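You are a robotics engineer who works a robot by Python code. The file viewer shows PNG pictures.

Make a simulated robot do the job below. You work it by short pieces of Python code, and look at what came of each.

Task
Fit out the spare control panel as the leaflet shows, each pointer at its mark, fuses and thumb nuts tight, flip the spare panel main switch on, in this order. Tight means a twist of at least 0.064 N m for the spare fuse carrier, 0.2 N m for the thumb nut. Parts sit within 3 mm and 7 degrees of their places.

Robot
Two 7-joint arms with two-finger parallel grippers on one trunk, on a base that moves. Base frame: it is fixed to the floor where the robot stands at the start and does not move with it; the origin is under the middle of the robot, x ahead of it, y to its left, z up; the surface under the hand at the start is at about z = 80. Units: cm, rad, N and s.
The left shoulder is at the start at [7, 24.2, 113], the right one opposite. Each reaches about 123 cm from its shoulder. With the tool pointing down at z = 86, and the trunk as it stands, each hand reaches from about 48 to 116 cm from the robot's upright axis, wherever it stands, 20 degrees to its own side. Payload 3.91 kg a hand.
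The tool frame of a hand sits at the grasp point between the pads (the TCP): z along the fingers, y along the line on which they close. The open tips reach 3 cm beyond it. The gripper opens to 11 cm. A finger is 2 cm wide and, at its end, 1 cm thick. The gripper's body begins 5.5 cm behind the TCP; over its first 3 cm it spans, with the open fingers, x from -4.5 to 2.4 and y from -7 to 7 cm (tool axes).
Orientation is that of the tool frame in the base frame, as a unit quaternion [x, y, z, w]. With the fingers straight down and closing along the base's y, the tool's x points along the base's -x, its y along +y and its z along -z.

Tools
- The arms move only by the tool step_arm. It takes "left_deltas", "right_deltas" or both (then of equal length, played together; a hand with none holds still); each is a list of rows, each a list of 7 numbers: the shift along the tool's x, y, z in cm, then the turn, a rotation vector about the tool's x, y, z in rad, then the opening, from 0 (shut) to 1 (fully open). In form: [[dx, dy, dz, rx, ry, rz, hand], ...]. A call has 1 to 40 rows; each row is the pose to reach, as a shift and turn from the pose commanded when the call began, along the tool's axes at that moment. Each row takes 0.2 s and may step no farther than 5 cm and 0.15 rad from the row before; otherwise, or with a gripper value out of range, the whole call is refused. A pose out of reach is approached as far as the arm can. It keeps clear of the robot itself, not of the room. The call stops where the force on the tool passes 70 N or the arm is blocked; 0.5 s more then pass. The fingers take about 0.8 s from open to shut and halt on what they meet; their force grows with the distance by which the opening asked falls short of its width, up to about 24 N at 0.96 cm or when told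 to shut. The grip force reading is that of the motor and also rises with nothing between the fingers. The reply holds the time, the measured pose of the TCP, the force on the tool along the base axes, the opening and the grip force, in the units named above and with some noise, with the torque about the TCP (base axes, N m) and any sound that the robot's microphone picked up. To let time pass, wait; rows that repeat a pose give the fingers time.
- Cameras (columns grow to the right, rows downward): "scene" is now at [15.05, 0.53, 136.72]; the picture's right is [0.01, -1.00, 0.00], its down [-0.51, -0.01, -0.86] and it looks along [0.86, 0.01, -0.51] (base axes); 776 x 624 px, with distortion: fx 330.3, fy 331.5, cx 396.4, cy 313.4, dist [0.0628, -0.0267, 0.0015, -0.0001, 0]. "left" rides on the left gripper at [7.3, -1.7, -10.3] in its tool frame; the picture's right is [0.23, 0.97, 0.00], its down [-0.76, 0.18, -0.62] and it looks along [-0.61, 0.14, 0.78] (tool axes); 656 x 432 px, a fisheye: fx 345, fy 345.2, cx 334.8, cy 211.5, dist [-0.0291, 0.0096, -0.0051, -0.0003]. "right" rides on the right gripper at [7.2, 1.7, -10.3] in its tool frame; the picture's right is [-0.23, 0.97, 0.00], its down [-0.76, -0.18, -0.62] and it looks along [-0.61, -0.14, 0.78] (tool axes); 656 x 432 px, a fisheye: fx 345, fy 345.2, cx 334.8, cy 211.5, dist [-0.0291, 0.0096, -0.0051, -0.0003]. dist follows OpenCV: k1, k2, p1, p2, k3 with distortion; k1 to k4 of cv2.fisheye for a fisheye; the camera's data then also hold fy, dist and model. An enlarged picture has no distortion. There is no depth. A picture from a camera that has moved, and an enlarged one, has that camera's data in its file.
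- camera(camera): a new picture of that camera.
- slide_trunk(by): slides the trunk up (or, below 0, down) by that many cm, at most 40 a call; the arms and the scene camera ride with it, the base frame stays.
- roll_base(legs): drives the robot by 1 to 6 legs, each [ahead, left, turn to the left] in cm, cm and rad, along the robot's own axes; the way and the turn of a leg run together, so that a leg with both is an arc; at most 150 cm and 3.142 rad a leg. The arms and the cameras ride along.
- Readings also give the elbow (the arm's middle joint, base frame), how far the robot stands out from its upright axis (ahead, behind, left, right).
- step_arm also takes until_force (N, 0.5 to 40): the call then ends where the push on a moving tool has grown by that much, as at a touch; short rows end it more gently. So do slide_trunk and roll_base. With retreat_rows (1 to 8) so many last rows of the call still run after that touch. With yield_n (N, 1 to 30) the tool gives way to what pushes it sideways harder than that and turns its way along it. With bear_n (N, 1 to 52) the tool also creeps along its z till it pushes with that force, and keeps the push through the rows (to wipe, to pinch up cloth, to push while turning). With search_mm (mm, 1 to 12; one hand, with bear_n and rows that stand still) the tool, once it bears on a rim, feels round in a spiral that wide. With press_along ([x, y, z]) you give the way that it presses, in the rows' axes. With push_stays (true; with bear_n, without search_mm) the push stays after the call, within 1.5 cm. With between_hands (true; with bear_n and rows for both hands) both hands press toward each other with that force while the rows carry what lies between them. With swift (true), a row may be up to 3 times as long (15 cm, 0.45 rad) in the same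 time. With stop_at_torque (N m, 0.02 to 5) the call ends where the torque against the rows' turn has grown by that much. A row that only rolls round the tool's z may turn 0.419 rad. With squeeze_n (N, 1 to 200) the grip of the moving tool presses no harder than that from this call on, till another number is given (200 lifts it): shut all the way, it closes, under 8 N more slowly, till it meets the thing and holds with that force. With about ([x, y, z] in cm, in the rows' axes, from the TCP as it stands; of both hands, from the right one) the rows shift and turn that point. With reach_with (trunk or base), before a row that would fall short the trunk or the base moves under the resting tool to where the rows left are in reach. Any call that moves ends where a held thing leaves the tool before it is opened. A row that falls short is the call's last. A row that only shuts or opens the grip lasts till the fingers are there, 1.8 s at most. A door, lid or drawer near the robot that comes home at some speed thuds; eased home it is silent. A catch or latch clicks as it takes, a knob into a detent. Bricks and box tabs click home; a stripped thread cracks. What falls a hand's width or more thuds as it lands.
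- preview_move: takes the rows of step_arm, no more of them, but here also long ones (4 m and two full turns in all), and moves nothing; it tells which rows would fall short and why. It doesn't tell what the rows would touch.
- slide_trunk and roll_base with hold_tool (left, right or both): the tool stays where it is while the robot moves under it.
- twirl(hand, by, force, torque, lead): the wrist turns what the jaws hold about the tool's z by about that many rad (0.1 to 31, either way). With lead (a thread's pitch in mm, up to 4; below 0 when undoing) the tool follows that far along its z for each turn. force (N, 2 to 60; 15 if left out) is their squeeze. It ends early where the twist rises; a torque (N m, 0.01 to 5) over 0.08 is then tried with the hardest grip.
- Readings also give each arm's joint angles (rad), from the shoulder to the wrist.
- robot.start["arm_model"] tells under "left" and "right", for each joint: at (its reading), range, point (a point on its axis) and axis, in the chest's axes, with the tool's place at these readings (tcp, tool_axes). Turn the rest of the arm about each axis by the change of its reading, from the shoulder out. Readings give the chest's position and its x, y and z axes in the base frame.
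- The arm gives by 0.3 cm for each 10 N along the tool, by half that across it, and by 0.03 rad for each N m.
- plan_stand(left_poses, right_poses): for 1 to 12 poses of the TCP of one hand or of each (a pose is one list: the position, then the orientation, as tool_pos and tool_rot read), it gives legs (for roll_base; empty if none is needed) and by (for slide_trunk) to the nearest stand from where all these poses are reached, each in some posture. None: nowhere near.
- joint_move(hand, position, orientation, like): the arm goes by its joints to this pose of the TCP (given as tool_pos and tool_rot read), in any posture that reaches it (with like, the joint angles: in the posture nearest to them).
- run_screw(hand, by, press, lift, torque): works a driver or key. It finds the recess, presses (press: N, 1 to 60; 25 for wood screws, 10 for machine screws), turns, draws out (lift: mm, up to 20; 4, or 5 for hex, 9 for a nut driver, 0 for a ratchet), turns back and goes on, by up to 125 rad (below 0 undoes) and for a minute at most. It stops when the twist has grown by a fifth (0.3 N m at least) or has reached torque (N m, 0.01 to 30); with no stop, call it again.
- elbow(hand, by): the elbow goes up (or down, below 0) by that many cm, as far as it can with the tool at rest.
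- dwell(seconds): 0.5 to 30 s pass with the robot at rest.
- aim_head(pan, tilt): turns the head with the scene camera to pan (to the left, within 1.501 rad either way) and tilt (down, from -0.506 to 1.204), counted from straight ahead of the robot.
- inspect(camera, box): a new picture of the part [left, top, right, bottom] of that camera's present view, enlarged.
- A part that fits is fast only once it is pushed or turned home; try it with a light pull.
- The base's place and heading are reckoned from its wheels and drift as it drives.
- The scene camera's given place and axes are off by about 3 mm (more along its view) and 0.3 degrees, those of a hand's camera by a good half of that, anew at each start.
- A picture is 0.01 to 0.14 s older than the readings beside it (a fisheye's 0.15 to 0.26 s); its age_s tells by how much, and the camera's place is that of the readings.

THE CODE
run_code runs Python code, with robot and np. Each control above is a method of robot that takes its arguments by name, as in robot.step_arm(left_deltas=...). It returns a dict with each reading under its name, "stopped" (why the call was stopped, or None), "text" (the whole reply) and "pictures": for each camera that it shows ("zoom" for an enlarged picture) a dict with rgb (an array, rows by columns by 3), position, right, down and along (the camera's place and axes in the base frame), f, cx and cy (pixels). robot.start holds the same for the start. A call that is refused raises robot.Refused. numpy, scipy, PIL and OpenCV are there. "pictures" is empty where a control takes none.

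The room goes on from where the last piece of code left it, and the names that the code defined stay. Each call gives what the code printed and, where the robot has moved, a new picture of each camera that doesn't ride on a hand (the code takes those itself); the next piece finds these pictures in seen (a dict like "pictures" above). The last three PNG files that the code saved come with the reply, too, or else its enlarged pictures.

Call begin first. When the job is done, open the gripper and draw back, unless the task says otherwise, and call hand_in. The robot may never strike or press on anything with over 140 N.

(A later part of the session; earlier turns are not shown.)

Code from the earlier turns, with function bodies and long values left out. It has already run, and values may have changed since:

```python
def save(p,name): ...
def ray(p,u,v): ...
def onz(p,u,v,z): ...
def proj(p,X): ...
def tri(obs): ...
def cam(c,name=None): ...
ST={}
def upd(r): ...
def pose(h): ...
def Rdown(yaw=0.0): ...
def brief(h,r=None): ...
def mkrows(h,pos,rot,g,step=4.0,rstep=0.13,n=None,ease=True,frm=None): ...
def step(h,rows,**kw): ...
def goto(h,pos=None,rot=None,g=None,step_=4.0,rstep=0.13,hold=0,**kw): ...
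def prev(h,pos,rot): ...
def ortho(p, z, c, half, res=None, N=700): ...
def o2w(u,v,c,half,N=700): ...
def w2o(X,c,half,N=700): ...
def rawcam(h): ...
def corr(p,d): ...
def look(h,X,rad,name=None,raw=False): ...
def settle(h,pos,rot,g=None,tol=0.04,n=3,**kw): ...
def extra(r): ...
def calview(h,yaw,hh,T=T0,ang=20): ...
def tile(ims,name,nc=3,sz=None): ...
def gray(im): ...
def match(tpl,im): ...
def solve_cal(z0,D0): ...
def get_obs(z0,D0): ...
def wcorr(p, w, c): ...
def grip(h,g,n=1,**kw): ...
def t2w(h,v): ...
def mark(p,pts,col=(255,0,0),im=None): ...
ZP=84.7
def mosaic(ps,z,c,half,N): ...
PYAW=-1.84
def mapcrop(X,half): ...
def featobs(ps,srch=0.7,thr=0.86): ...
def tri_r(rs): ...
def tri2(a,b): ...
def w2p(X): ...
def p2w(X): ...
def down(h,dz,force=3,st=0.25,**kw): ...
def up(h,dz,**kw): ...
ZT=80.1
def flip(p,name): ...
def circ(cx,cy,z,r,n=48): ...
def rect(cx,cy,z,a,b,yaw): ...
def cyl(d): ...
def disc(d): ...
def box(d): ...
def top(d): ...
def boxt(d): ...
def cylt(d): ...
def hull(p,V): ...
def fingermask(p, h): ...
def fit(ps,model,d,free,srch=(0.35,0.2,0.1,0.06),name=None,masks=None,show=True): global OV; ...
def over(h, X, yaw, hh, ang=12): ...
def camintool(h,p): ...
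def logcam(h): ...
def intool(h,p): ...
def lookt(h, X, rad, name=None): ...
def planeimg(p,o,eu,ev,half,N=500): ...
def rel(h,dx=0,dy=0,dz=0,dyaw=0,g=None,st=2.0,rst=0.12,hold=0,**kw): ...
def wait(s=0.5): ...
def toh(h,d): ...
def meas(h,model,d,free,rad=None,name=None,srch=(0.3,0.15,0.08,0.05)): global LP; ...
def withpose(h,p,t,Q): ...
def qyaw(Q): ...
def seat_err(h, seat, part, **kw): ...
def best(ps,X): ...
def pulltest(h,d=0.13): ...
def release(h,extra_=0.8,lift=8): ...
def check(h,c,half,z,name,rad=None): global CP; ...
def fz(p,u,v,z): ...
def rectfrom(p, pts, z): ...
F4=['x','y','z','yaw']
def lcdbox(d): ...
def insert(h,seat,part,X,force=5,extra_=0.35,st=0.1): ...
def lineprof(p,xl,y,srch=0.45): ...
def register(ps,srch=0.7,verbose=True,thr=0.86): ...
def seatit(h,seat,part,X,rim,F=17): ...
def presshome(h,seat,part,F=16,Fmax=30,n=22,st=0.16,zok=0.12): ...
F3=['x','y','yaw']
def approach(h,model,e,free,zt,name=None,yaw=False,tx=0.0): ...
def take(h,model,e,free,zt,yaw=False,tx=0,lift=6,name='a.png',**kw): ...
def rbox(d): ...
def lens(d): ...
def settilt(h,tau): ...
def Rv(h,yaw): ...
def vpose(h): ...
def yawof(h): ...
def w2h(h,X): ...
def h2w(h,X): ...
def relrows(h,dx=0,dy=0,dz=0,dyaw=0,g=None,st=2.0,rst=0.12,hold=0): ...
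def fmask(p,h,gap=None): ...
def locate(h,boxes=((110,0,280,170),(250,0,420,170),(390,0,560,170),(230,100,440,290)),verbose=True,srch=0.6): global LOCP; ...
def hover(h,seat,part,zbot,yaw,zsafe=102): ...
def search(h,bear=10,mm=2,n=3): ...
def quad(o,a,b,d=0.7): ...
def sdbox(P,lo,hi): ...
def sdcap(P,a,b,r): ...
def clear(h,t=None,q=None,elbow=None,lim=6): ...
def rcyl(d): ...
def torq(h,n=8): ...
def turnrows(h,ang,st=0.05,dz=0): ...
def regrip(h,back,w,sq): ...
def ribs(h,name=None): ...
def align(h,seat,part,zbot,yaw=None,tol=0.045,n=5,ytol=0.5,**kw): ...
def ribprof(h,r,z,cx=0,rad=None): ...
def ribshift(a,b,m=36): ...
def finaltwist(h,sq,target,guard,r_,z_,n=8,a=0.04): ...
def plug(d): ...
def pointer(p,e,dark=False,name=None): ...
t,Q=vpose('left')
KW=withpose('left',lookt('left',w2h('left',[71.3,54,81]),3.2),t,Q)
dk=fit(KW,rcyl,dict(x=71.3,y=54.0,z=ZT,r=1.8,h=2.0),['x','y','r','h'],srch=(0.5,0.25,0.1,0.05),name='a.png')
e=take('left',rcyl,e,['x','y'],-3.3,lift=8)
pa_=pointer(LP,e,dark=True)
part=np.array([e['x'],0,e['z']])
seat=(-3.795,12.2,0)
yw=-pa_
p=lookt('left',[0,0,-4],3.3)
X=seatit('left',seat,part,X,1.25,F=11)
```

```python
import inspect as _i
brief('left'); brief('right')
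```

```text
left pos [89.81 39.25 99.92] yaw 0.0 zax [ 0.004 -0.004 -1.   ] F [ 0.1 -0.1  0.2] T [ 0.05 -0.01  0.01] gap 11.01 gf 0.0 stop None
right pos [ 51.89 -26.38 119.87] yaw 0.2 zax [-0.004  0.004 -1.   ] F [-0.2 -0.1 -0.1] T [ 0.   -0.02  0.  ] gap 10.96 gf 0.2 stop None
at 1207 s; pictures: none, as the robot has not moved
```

```python
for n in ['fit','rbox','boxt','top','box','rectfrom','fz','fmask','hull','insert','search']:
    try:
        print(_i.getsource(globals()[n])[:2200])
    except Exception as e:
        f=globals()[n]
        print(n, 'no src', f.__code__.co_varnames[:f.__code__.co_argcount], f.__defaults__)
GD=look('left',[94.2,39.1,81.2],3.6); flip(GD,'a.png')
```

```text
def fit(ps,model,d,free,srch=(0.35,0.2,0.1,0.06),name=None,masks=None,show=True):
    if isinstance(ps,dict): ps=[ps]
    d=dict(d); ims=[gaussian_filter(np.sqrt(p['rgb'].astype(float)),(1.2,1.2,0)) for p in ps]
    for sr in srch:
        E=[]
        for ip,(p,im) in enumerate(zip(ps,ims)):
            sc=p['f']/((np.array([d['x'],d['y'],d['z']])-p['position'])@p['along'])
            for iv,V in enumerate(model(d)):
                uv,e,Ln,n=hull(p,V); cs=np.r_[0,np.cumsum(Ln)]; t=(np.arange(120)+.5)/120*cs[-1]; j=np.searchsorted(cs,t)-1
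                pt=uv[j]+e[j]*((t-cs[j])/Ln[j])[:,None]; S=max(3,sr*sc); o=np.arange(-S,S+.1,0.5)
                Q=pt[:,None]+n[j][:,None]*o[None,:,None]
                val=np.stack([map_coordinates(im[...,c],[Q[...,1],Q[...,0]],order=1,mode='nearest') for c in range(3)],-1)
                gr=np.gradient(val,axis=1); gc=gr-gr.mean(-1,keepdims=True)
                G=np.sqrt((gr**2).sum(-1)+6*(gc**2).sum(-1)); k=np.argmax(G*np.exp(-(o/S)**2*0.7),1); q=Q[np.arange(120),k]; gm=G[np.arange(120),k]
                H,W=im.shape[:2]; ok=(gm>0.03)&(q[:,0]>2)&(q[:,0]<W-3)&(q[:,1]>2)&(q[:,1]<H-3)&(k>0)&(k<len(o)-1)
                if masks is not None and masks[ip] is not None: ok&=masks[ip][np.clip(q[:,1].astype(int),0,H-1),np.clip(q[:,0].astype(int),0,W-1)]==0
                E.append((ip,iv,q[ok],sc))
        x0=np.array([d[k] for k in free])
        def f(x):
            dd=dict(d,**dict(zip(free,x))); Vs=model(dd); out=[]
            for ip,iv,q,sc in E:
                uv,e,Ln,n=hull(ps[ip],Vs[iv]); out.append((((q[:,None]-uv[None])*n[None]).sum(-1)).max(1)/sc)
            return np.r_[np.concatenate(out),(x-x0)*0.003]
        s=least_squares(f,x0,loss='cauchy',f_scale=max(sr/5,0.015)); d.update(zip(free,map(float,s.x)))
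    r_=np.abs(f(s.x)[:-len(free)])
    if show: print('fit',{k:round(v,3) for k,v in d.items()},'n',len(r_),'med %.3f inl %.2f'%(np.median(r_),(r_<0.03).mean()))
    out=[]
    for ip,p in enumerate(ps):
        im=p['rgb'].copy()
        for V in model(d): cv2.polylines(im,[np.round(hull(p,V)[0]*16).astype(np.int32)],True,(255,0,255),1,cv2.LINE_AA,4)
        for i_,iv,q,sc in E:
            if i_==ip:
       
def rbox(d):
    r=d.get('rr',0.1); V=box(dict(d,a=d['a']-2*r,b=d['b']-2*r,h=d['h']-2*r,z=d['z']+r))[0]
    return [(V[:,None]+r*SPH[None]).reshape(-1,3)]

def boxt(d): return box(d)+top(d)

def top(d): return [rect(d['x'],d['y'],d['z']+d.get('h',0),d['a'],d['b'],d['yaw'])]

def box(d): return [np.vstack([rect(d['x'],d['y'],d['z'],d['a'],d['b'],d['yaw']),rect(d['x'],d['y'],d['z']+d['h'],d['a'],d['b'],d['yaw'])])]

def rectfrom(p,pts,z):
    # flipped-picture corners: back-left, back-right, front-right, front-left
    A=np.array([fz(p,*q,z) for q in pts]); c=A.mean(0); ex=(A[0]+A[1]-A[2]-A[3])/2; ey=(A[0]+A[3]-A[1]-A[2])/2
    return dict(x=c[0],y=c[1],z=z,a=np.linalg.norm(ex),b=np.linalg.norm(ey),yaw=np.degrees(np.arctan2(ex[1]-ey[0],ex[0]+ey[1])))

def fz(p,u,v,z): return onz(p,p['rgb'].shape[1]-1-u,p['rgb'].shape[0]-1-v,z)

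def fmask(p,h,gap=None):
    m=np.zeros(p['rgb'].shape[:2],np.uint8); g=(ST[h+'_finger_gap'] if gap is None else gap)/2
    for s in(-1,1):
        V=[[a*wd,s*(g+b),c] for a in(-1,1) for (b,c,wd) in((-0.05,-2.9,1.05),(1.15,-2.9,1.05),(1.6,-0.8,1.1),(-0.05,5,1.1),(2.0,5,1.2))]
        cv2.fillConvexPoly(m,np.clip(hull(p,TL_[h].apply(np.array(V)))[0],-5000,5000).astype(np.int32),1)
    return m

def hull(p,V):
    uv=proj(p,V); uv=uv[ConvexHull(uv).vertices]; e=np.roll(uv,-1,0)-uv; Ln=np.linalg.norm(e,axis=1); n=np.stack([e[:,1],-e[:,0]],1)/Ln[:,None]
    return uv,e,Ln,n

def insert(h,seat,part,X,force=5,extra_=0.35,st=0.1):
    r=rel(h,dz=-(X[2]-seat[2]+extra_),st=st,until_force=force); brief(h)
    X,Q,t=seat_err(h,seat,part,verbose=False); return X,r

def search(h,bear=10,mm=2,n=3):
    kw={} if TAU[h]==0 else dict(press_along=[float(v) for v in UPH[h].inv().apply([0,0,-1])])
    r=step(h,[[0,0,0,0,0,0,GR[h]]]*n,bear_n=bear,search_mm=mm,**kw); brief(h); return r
at 1207 s; pictures: a.png
```

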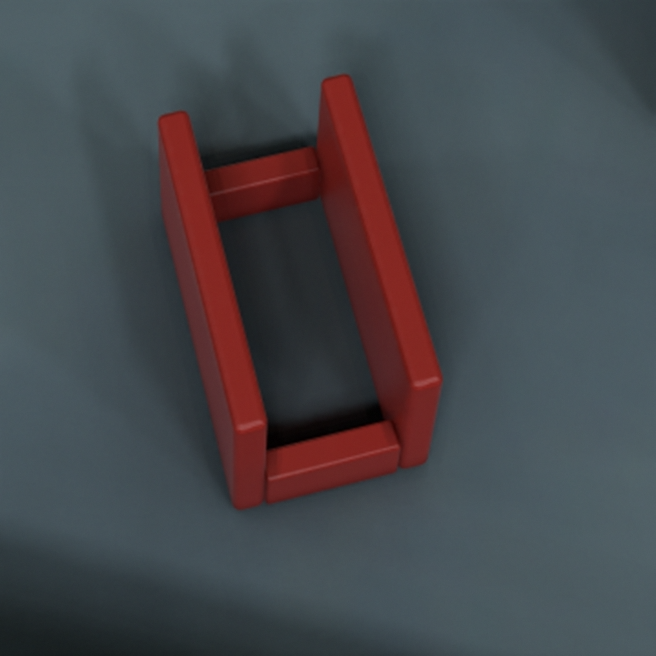

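```python
def guard(d):
    c,s=np.cos(np.radians(d['yaw'])),np.sin(np.radians(d['yaw'])); o=(d['b']-d['t'])/2; out=[]
    for k in(-1,1):
        w=dict(x=d['x']-k*o*s,y=d['y']+k*o*c,z=d['z'],a=d['a'],b=d['t'],h=d['h'],yaw=d['yaw'],rr=0.06)
        out+=rbox(w)
    return out
pts=[(160,116),(350,73),(441,378),(236,424)]
for z in (82.0,82.3,82.6): print(z,rectfrom(GD,pts,z))
print(fz(GD,236,508,80.1),fz(GD,428,462,80.1))
d=rectfrom(GD,pts,82.4); d.update(z=80.1,h=2.3,t=0.35)
G1=fit(GD,guard,d,['x','y','yaw','a','b','h','t'],srch=(0.2,0.12,0.08,0.05),name='a.png')
```

```text
82.0 {'x': np.float64(94.66669317333981), 'y': np.float64(39.54373441355678), 'z': 82.0, 'a': np.float64(3.9918963069957836), 'b': np.float64(2.4613471277936134), 'yaw': np.float64(26.62851863793308)}
82.3 {'x': np.float64(94.53885536130115), 'y': np.float64(39.5239791875227), 'z': 82.3, 'a': np.float64(3.9494714077382684), 'b': np.float64(2.435188531501564), 'yaw': np.float64(26.628518637933183)}
82.6 {'x': np.float64(94.41101754926245), 'y': np.float64(39.50422396148861), 'z': 82.6, 'a': np.float64(3.9070465084807364), 'b': np.float64(2.409029935209511), 'yaw': np.float64(26.628518637933272)}
[92.019 39.661 80.1  ] [93.086 37.506 80.1  ]
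fit {'x': 94.274, 'y': 39.488, 'z': 80.1, 'a': 3.947, 'b': 2.442, 'yaw': 26.967, 'h': 2.783, 't': 0.387} n 240 med 0.001 inl 0.98
at 1207 s; pictures: a.png
```

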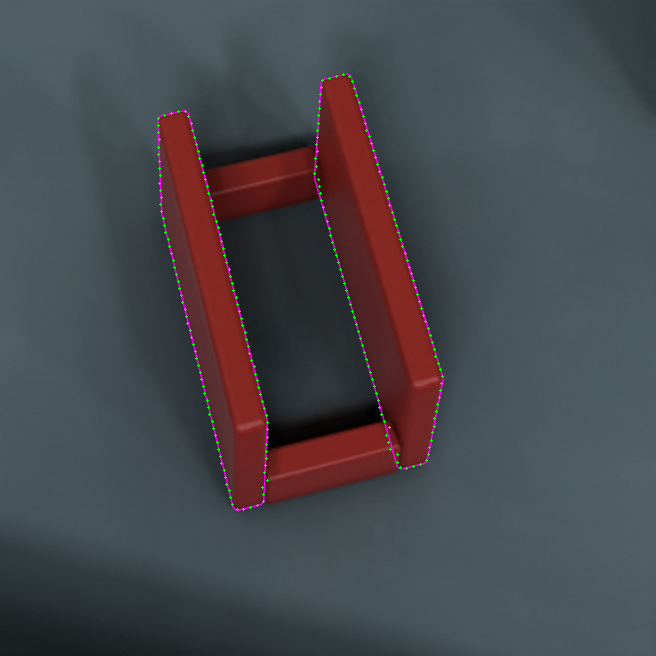

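```python
h='left'
print(prev(h,[G1['x'],G1['y'],84.0],Rdown(G1['yaw'])))
goto(h,[G1['x'],G1['y'],97],Rdown(G1['yaw']),g=4.6/11); goto(h,[G1['x'],G1['y'],88.8],Rdown(G1['yaw']),step_=2); wait(); brief(h); print(clear(h))
e=meas(h,guard,toh(h,G1),F4,name='a.png')
```

```text
every row is in reach
{'stopped': None, 'text': 'every row is in reach', 'every row is in reach': '', 'pictures': {}}
left pos [94.24 39.33 88.77] yaw 26.9 zax [ 0.003  0.003 -1.   ] F [ 0.1 -0.1  0.3] T [-0.01  0.01  0.  ] gap 4.54 gf 0.1 stop None
[]
fit {'x': -0.008, 'y': -0.094, 'z': -8.608, 'a': 3.947, 'b': 2.442, 'yaw': -0.057, 'h': 2.783, 't': 0.387} n 238 med 0.006 inl 0.98
at 1211 s; pictures: scene, a.png
```

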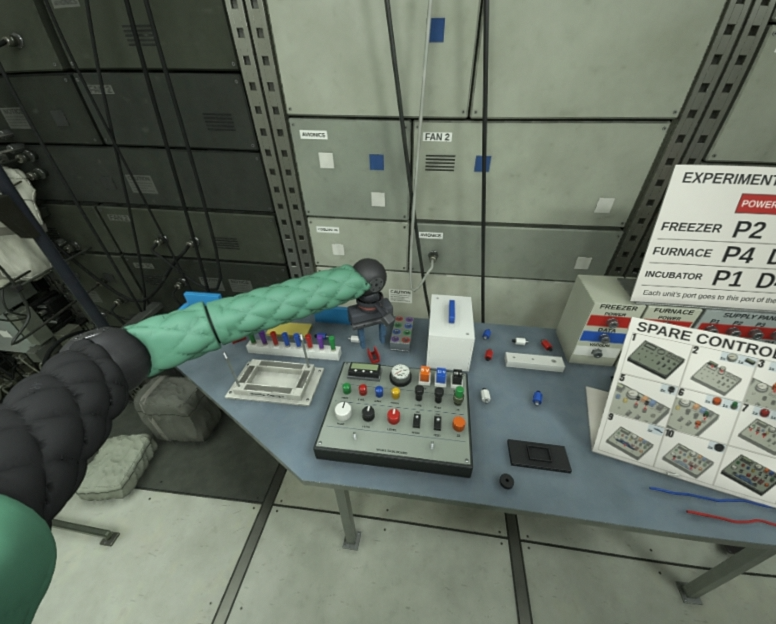

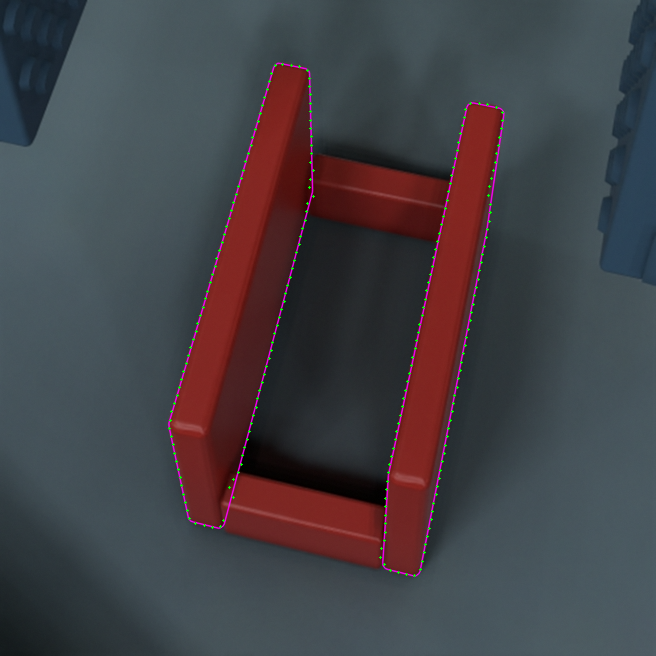

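```python
e=take(h,guard,e,F4,-3.75,yaw=True); print(e)
```

```text
fit {'x': -0.035, 'y': 0.089, 'z': -3.761, 'a': 3.947, 'b': 2.442, 'yaw': -0.117, 'h': 2.783, 't': 0.387} n 239 med 0.005 inl 1.00
fit {'x': 0.03, 'y': -0.053, 'z': -3.781, 'a': 3.947, 'b': 2.442, 'yaw': -0.094, 'h': 2.783, 't': 0.387} n 239 med 0.005 inl 0.98
left pos [94.21 39.45 83.98] yaw 26.9 zax [ 0.003  0.003 -1.   ] F [-0.2  0.5 -0.9] T [0.   0.01 0.  ] gap 4.54 gf 0.0 stop None
left pos [94.37 39.54 83.98] yaw 26.9 zax [ 0.003  0.005 -1.   ] F [-0.6 -0.4  0.8] T [-0.03  0.04  0.01] gap 2.38 gf 24.2 stop None
fit {'x': 0.048, 'y': 0.003, 'z': -3.781, 'a': 3.947, 'b': 2.442, 'yaw': -0.114, 'h': 2.783, 't': 0.387} n 156 med 0.005 inl 0.97
left pos [94.15 39.31 89.91] yaw 26.9 zax [ 0.002  0.009 -1.   ] F [-0.4 -0.3  0. ] T [ 0.   -0.04 -0.03] gap 2.38 gf 24.2 stop None
fit {'x': 0.048, 'y': 0.002, 'z': -3.774, 'a': 3.947, 'b': 2.442, 'yaw': -0.028, 'h': 2.783, 't': 0.387} n 157 med 0.005 inl 0.97
fit {'x': 0.051, 'y': 0.003, 'z': -3.781, 'a': 3.947, 'b': 2.442, 'yaw': -0.024, 'h': 2.783, 't': 0.387} n 157 med 0.005 inl 0.97
{'x': 0.05090022929937845, 'y': 0.0030158693766118624, 'z': -3.780578793590682, 'a': 3.9472139559114745, 'b': 2.4415837209607947, 'yaw': -0.02417919665387612, 'h': 2.782974820203917, 't': 0.3870388452901565}
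at 1219 s; pictures: scene, a.png
```

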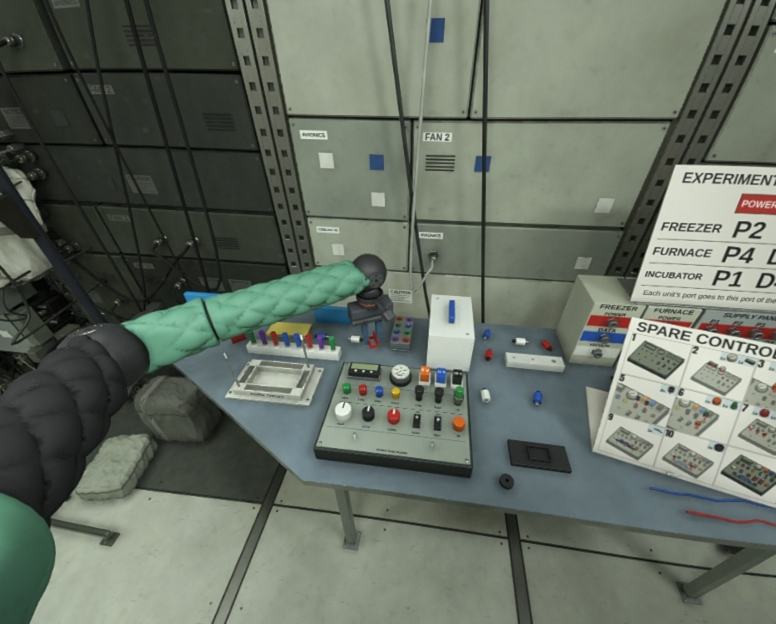

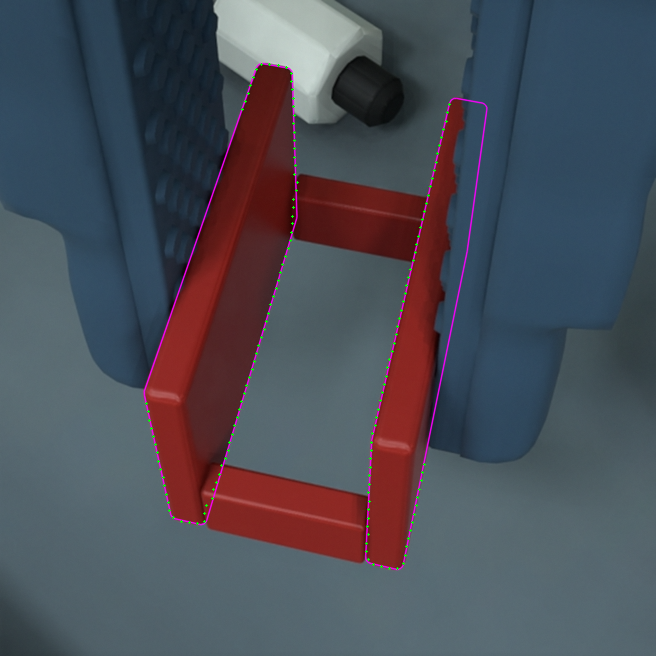

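```python
part=np.array([e['x'],0,e['z']]); seat=[-3.8,-9.22,0]
hover(h,seat,part,4.2,0,zsafe=103)
X=align(h,seat,part,4.0,0)
p=lookt(h,[0,0,-5],4.5); flip(p,'a.png')
```

```text
left pos [71.31 21.04 92.6 ] yaw -1.8 zax [-0.    -0.002 -1.   ] F [ 0.4  0.2 -0.7] T [-0.01  0.01  0.01] gap 2.38 gf 23.8 stop None
reg ['5V', 'BOARD', 'FLOW', 'J1', 'J2', 'LEVEL', 'MAIN', 'SPARE', 'TASK', 'TEST'] 0 lamps 29 line pts; w [-0.068  0.152 -0.074] [0.0009, 0.0011, -0.0012] med res 0.11
part at [-3.754 -9.325  4.188] hand yaw on panel -0.06 tilt [0.001 0.001] map-reading [0.042 0.104 0.069]
part at [-3.787 -9.22   3.976] hand yaw on panel -0.06 tilt [0.001 0.001] map-reading [ 0.053 -0.09  -0.033]
at 1226 s; pictures: scene, a.png
```

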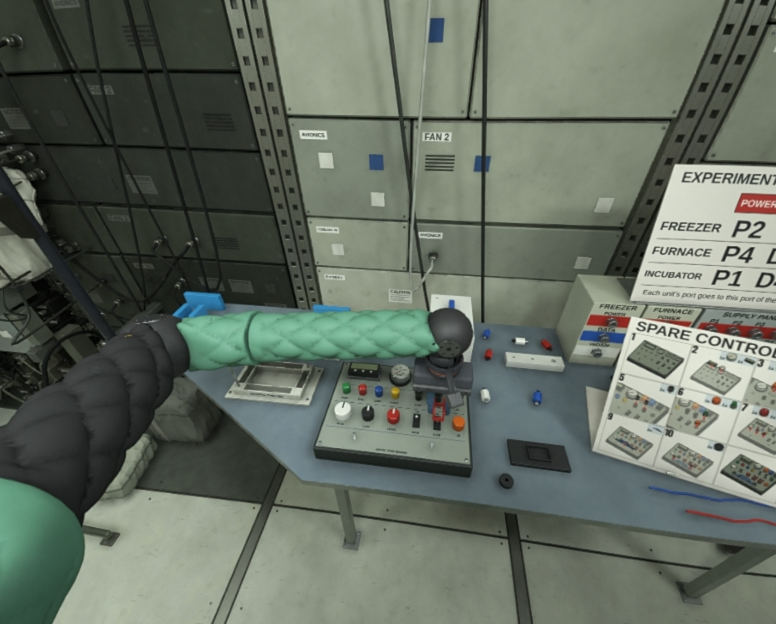

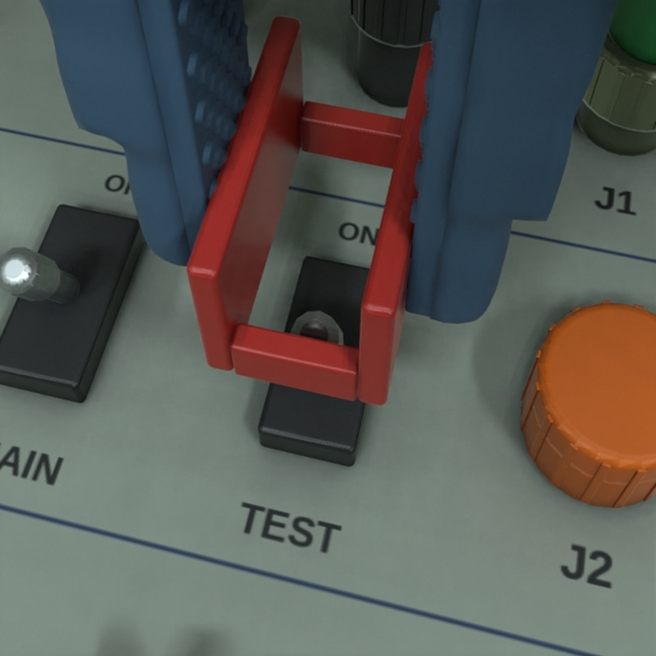

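```python
t,Q=locate(h,verbose=False)
def basefit(h,t,Q,y,name=None):
    X=p2w([-3.8,y,0]); p=withpose(h,lookt(h,Q.inv().apply(X-t),2.6),t,Q)
    d=dict(x=X[0],y=X[1],z=X[2],a=3.15,b=1.58,h=0.72,yaw=PYAW,rr=0.08)
    d=fit(p,rbox,d,['x','y','a','b'],srch=(0.15,0.08,0.05),name=name); print(w2p([d['x'],d['y'],d['z']])); return d
d=basefit(h,t,Q,-4.62,'a.png')
rel(h,dx=-0.35,st=0.5); r=rel(h,dz=-2.3,st=0.3,until_force=2); brief(h)
X=align(h,seat,part,1.3,0)
p=lookt(h,[0,0,-3.5],3.5); flip(p,'b.png')
```

```text
fit {'x': 71.548, 'y': 25.862, 'z': np.float64(84.7), 'a': 3.268, 'b': 1.626, 'h': 0.72, 'yaw': -1.84, 'rr': 0.08} n 117 med 0.003 inl 0.91
[-3.757 -4.598  0.   ]
left pos [70.85 21.25 89.97] yaw -1.8 zax [-0.    -0.002 -1.   ] F [ 0.   0.7 -0.4] T [-0.01  0.04 -0.01] gap 2.38 gf 23.5 stop None
reg ['BOARD', 'FLOW', 'FUSE2', 'J1', 'J2', 'LEVEL', 'MAIN', 'TASK', 'TEST'] 0 lamps 21 line pts; w [-0.022  0.009  0.208] [0.001, 0.0021, -0.0013] med res 0.14
part at [-4.183 -9.272  1.834] hand yaw on panel -0.07 tilt [0.002 0.001] map-reading [ 0.078 -0.04   0.345]
part at [-3.763 -9.229  1.092] hand yaw on panel -0.06 tilt [0.002 0.001] map-reading [ 0.127 -0.13   0.013]
at 1230 s; pictures: scene, a.png, b.png
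```

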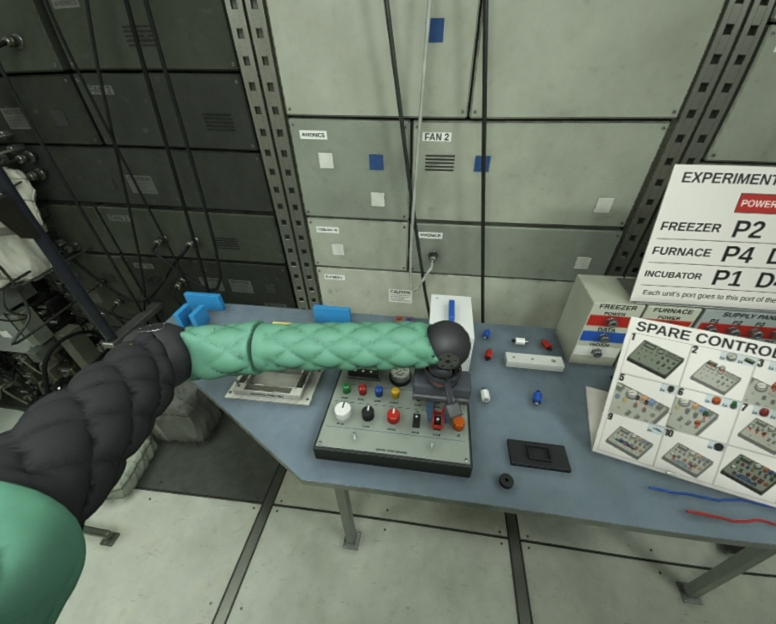

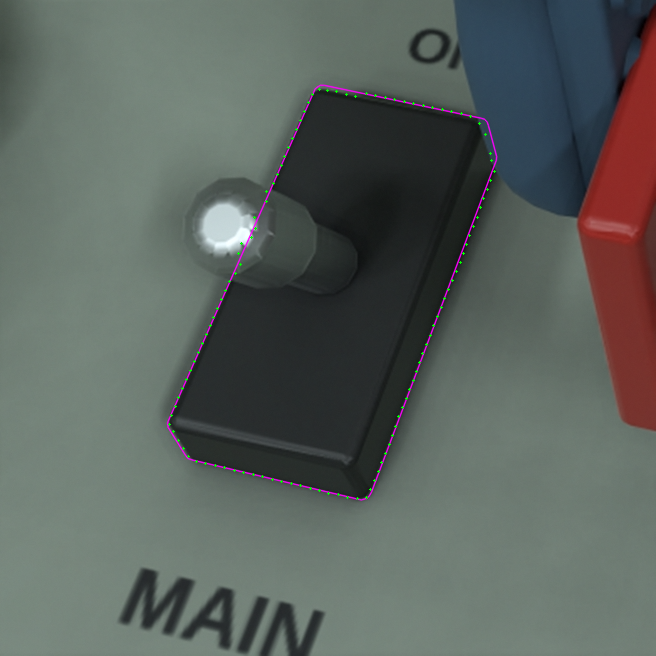

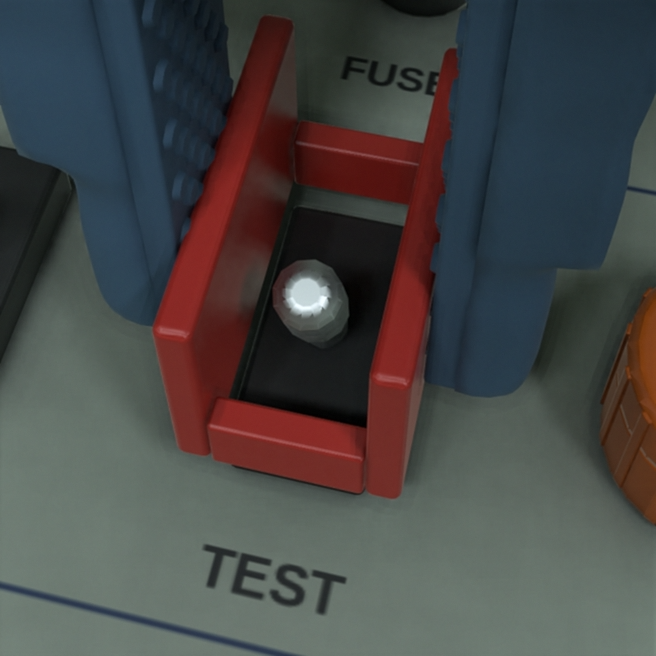

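```python
X=seatit(h,seat,part,X,0.78,F=14)
p=lookt(h,[0,0,-3.0],3.5); flip(p,'b.png')
```

```text
>> ['heard: snap', "stopped in row 15 (left hand): the force on the tool changed by as much as was asked; the commanded pose now lies on the row's line, as far along as the tool got"]
left pos [71.17 21.28 88.52] yaw -1.9 zax [ 0.004  0.002 -1.   ] F [ 0.  -0.7 -0.9] T [ 0.01 -0.03  0.  ] gap 2.38 gf 23.8 stop stopped in row 15 (left hand): the force on the tool changed by as much as was asked; the commanded pose now lies on the row's line, as far along as the tool got
part at [-3.816 -9.218  0.072] hand yaw on panel -0.06 tilt [-0.002 -0.002] map-reading [ 0.112 -0.039  0.033]
  F [-3.73, 0.24, 3.84] part [-3.816 -9.218  0.072]
  F [-4.12, 1.11, 6.92] part [-3.816 -9.218  0.072]
  F [-4.47, 1.72, 11.82] part [-3.815 -9.219  0.069]
  F [-5.19, 2.36, 17.09] part [-3.815 -9.219  0.069]
  unloaded [-0.07, -0.31, -1.5]
at 1239 s; pictures: scene, b.png
```

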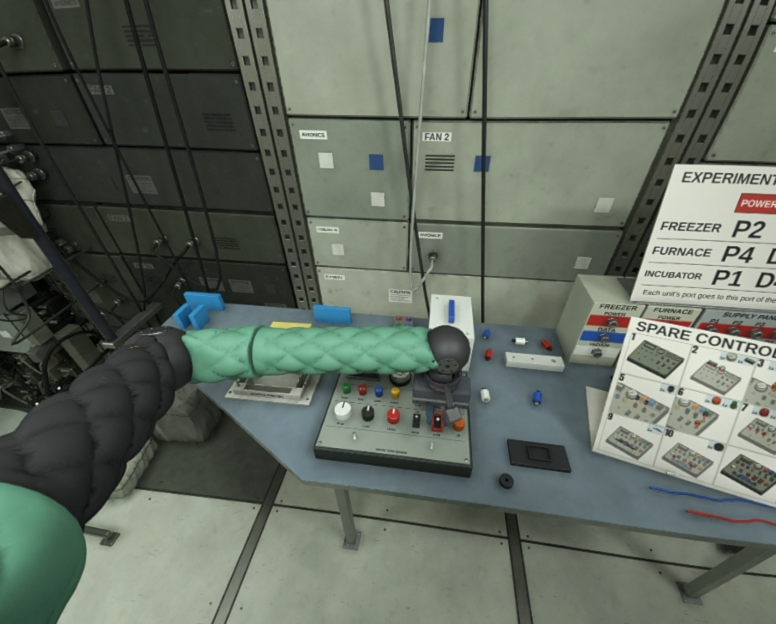

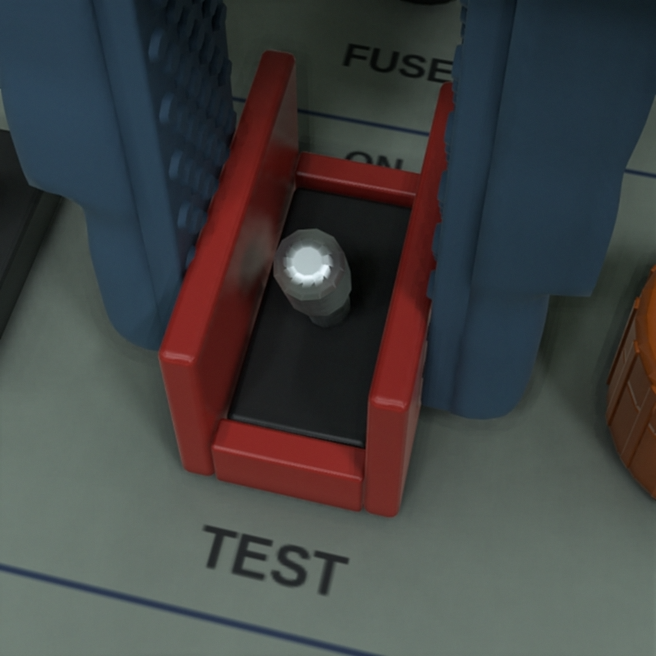

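```python
release(h,0.7,8); brief(h)
check(h,(-3.8,-7),5,0.5,'a.png')
p,q=pose(h); goto(h,[p[0],p[1],106],q)
for y in (-60,-30,0,120): 
    print(y,robot.preview_move(left_deltas=mkrows(h,[98.6,82.1,84],Rdown(y),0.4,40,1.0))['text'])
goto(h,[85,60,107],Rdown(0),g=1.0); goto(h,[93,80,104],Rdown(-20)); wait(); brief(h); print(clear(h))
p=look(h,[98.6,82.1,81],10); flip(p,'b.png')
```

```text
left pos [71.32 21.16 96.48] yaw -1.9 zax [ 0.002  0.004 -1.   ] F [-0.2 -0.6  1. ] T [-0.05  0.01  0.  ] gap 3.05 gf 0.1 stop None
-60 every row is in reach
-30 every row is in reach
0 every row is in reach
120 every row is in reach
left pos [ 93.12  79.95 104.24] yaw -19.8 zax [ 0.002 -0.    -1.   ] F [ 0.2 -0.1  0.4] T [ 0.   -0.01  0.01] gap 10.99 gf 0.0 stop None
[]
at 1250 s; pictures: scene, a.png, b.png
```

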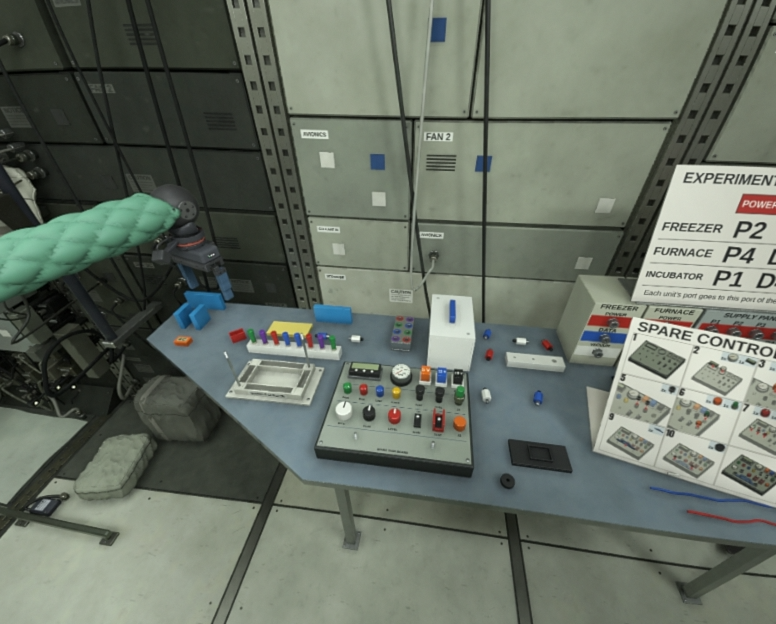

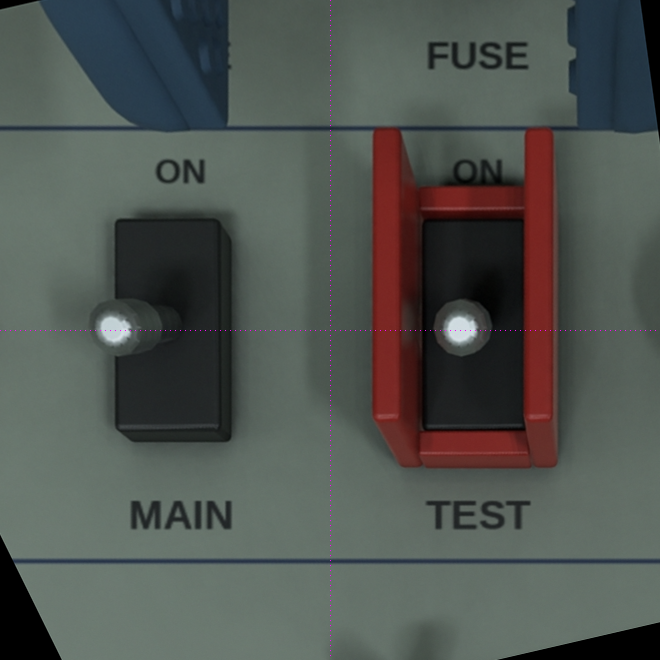

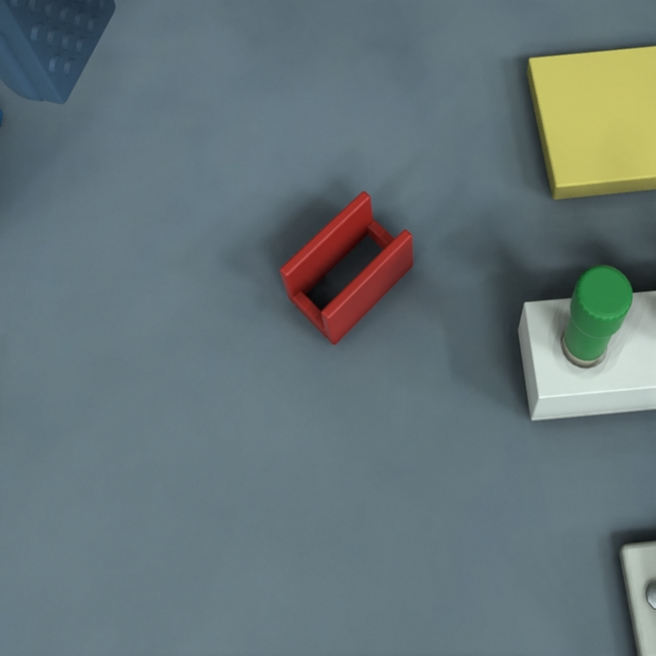

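```python
d=rectfrom(p,[(364,192),(411,234),(326,316),(280,271)],82.88); print(d)
d=dict(G1,x=d['x'],y=d['y'],yaw=d['yaw'])
print('plug',fz(p,602,292,87.4),'rack corner',fz(p,524,302,83))
p2=look(h,[d['x'],d['y'],81.4],3.6)
G2=fit(p2,guard,d,F3,srch=(0.3,0.15,0.08,0.05),name='a.png')
goto(h,[G2['x'],G2['y'],100],Rdown(G2['yaw']),g=4.6/11); print(clear(h)); goto(h,[G2['x'],G2['y'],88.8],Rdown(G2['yaw']),step_=2,until_force=8); wait(); brief(h); print(clear(h))
e=meas(h,guard,toh(h,G2),F4,name='b.png')
```

```text
{'x': np.float64(98.76460981199753), 'y': np.float64(81.93479418436834), 'z': 82.88, 'a': np.float64(3.9316852302298946), 'b': np.float64(2.2593252041805565), 'yaw': np.float64(-50.195809309646954)}
plug [94.878 74.61  87.4  ] rack corner [96.332 76.238 83.   ]
fit {'x': 98.782, 'y': 81.945, 'z': 80.1, 'a': 3.947, 'b': 2.442, 'yaw': -50.414, 'h': 2.783, 't': 0.387} n 238 med 0.007 inl 0.99
[]
left pos [98.83 81.93 88.94] yaw -50.6 zax [ 0.003  0.001 -1.   ] F [-1.4 -0.8  0.3] T [ 0.02  0.03 -0.02] gap 4.62 gf 0.1 stop None
[]
fit {'x': -0.102, 'y': -0.078, 'z': -8.731, 'a': 3.947, 'b': 2.442, 'yaw': 0.036, 'h': 2.783, 't': 0.387} n 236 med 0.005 inl 1.00
at 1258 s; pictures: scene, a.png, b.png
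```

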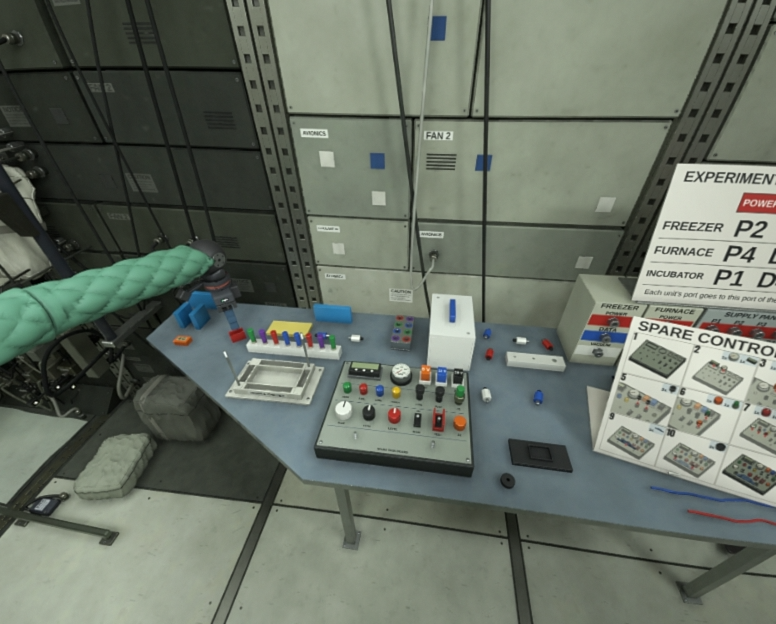

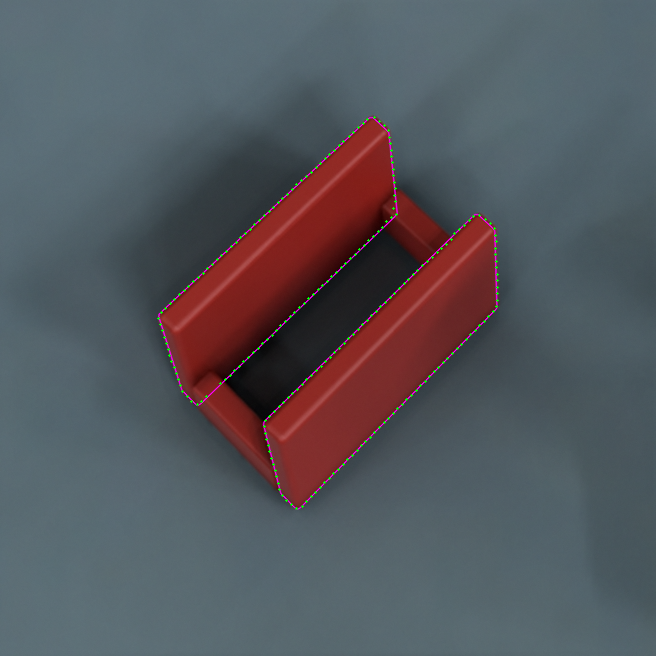

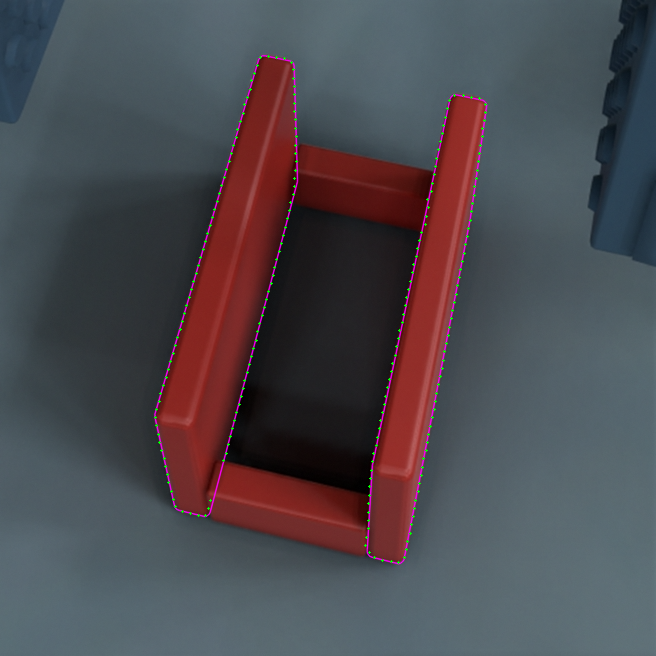

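```python
e=take(h,guard,e,F4,-3.75,yaw=True)
if e and 2.2<ST['left_finger_gap']<2.6:
    part=np.array([e['x'],0,e['z']]); seat=[-3.8,-4.6,0]
    hover(h,seat,part,4.2,0,zsafe=107)
    e=meas(h,guard,e,F3); part=np.array([e['x'],0,e['z']])
    X=align(h,[-4.1,-4.6,0],part,4.0,0,tol=0.1)
    p=lookt(h,[0,0,-5],4.5); flip(p,'b.png')
```

```text
fit {'x': -0.066, 'y': 0.016, 'z': -3.688, 'a': 3.947, 'b': 2.442, 'yaw': 0.019, 'h': 2.783, 't': 0.387} n 240 med 0.005 inl 0.99
fit {'x': -0.003, 'y': -0.019, 'z': -3.72, 'a': 3.947, 'b': 2.442, 'yaw': 0.023, 'h': 2.783, 't': 0.387} n 239 med 0.005 inl 1.00
left pos [98.73 81.97 83.99] yaw -50.5 zax [ 0.001  0.002 -1.   ] F [-0.2 -0.1 -0.2] T [0.01 0.03 0.01] gap 4.62 gf 0.0 stop None
left pos [98.66 82.01 83.81] yaw -50.6 zax [ 0.005  0.002 -1.   ] F [0.2 0.2 1.2] T [0.02 0.01 0.01] gap 2.37 gf 24.3 stop None
fit {'x': 0.062, 'y': 0.007, 'z': -3.72, 'a': 3.947, 'b': 2.442, 'yaw': 0.007, 'h': 2.783, 't': 0.387} n 156 med 0.005 inl 0.99
left pos [98.58 81.95 89.83] yaw -50.6 zax [ 0.007  0.001 -1.   ] F [0.5 1.  0.5] T [ 0.03 -0.03  0.  ] gap 2.37 gf 23.9 stop None
fit {'x': 0.049, 'y': 0.0, 'z': -3.672, 'a': 3.947, 'b': 2.442, 'yaw': 0.087, 'h': 2.783, 't': 0.387} n 156 med 0.001 inl 0.99
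fit {'x': 0.068, 'y': 0.006, 'z': -3.72, 'a': 3.947, 'b': 2.442, 'yaw': 0.104, 'h': 2.783, 't': 0.387} n 156 med 0.005 inl 0.97
left pos [71.25 25.83 92.37] yaw -1.6 zax [ 0.004 -0.    -1.   ] F [ 0.   0.2 -1. ] T [ 0.   -0.02  0.  ] gap 2.37 gf 24.9 stop None
fit {'x': 0.077, 'y': 0.007, 'z': -3.72, 'a': 3.947, 'b': 2.442, 'yaw': 0.024, 'h': 2.783, 't': 0.387} n 156 med 0.005 inl 0.97
reg ['BOARD', 'FLOW', 'FUSE2', 'J1', 'J2', 'LEVEL', 'MAIN', 'MODE', 'SPARE', 'TASK', 'TEST'] 0 lamps 32 line pts; w [ 0.041  0.058 -0.045] [0.0004, 0.0023, 0.0002] med res 0.16
part at [-3.834 -4.621  4.039] hand yaw on panel 0.25 tilt [-0.002 -0.   ] map-reading [0.136 0.013 0.089]
part at [-4.091 -4.584  3.994] hand yaw on panel 0.25 tilt [-0.002 -0.   ] map-reading [ 0.15  -0.112  0.094]
at 1277 s; pictures: scene, a.png, b.png
```

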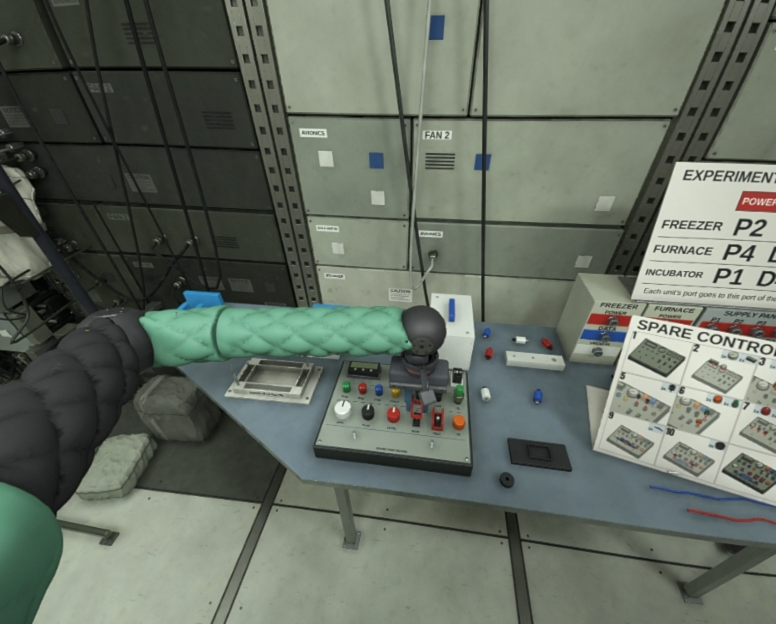

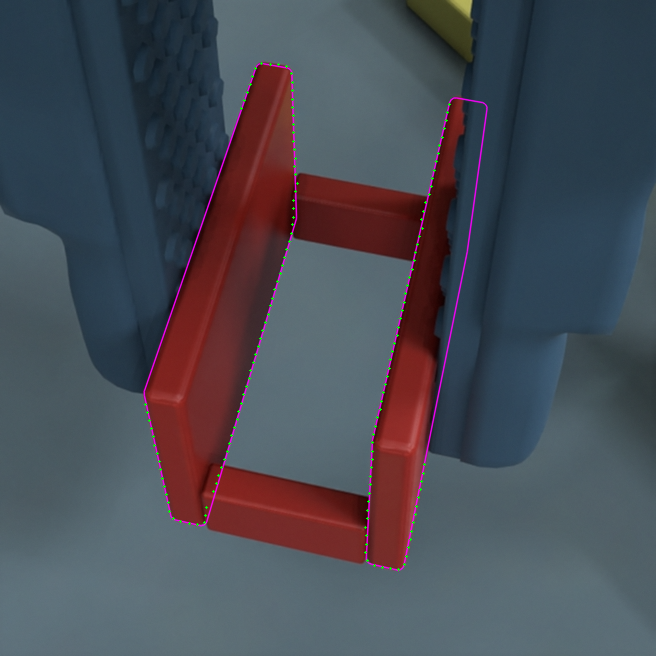

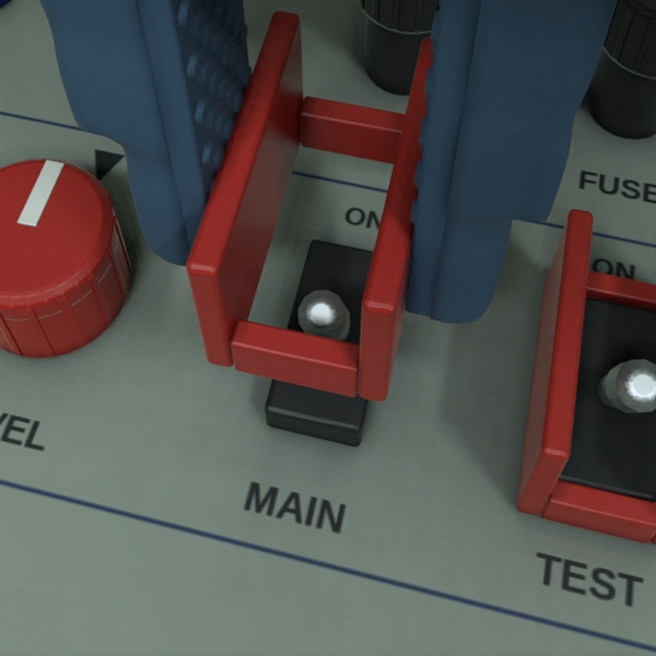

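```python
seat=[-3.81,-4.61,0]
r=rel(h,dz=-2.3,st=0.3,until_force=2); brief(h)
if not r['stopped']:
    X=align(h,seat,part,1.3,0)
    X=seatit(h,seat,part,X,0.78,F=14)
p=lookt(h,[0,0,-3.0],3.5); flip(p,'b.png')
```

```text
left pos [71.   25.89 90.07] yaw -1.6 zax [ 0.004 -0.    -1.   ] F [ 0.2 -0.6  0.3] T [ 0.01 -0.04  0.02] gap 2.37 gf 24.3 stop None
reg ['BOARD', 'FLOW', 'FUSE2', 'J2', 'LEVEL', 'MAIN', 'SPARE', 'TASK', 'TEST'] 0 lamps 25 line pts; w [0.057 0.018 0.087] [0.0007, 0.0032, 0.0004] med res 0.13
part at [-4.081 -4.601  1.865] hand yaw on panel 0.26 tilt [-0.001 -0.001] map-reading [ 0.144 -0.021  0.215]
part at [-3.828 -4.657  1.213] hand yaw on panel 0.26 tilt [-0.002 -0.   ] map-reading [0.092 0.006 0.173]
part at [-3.861 -4.556  1.32 ] hand yaw on panel 0.25 tilt [-0.001 -0.   ] map-reading [ 0.072 -0.021  0.061]
part at [-3.785 -4.636  1.259] hand yaw on panel 0.25 tilt [-0.001 -0.   ] map-reading [ 0.026 -0.073  0.169]
  >> ['heard: snap', "stopped in row 17 (left hand): the force on the tool changed by as much as was asked; the commanded pose now lies on the row's line, as far along as the tool got"]
left pos [71.32 25.79 88.35] yaw -1.6 zax [ 0.002 -0.    -1.   ] F [ 1.8 -0.4 -0.1] T [0.02 0.06 0.  ] gap 2.37 gf 23.9 stop stopped in row 17 (left hand): the force on the tool changed by as much as was asked; the commanded pose now lies on the row's line, as far along as the tool got
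part at [-3.81  -4.615  0.049] hand yaw on panel 0.25 tilt [ 0.001 -0.001] map-reading [0.1   0.055 0.119]
  F [0.99, 0.23, 4.19] part [-3.81  -4.615  0.048]
  F [0.42, 1.01, 9.31] part [-3.809 -4.615  0.049]
  F [-0.26, 0.76, 11.61] part [-3.809 -4.615  0.049]
  F [-0.41, 2.15, 16.68] part [-3.809 -4.616  0.049]
  unloaded [1.27, -0.66, -1.48]
at 1292 s; pictures: scene, b.png
```

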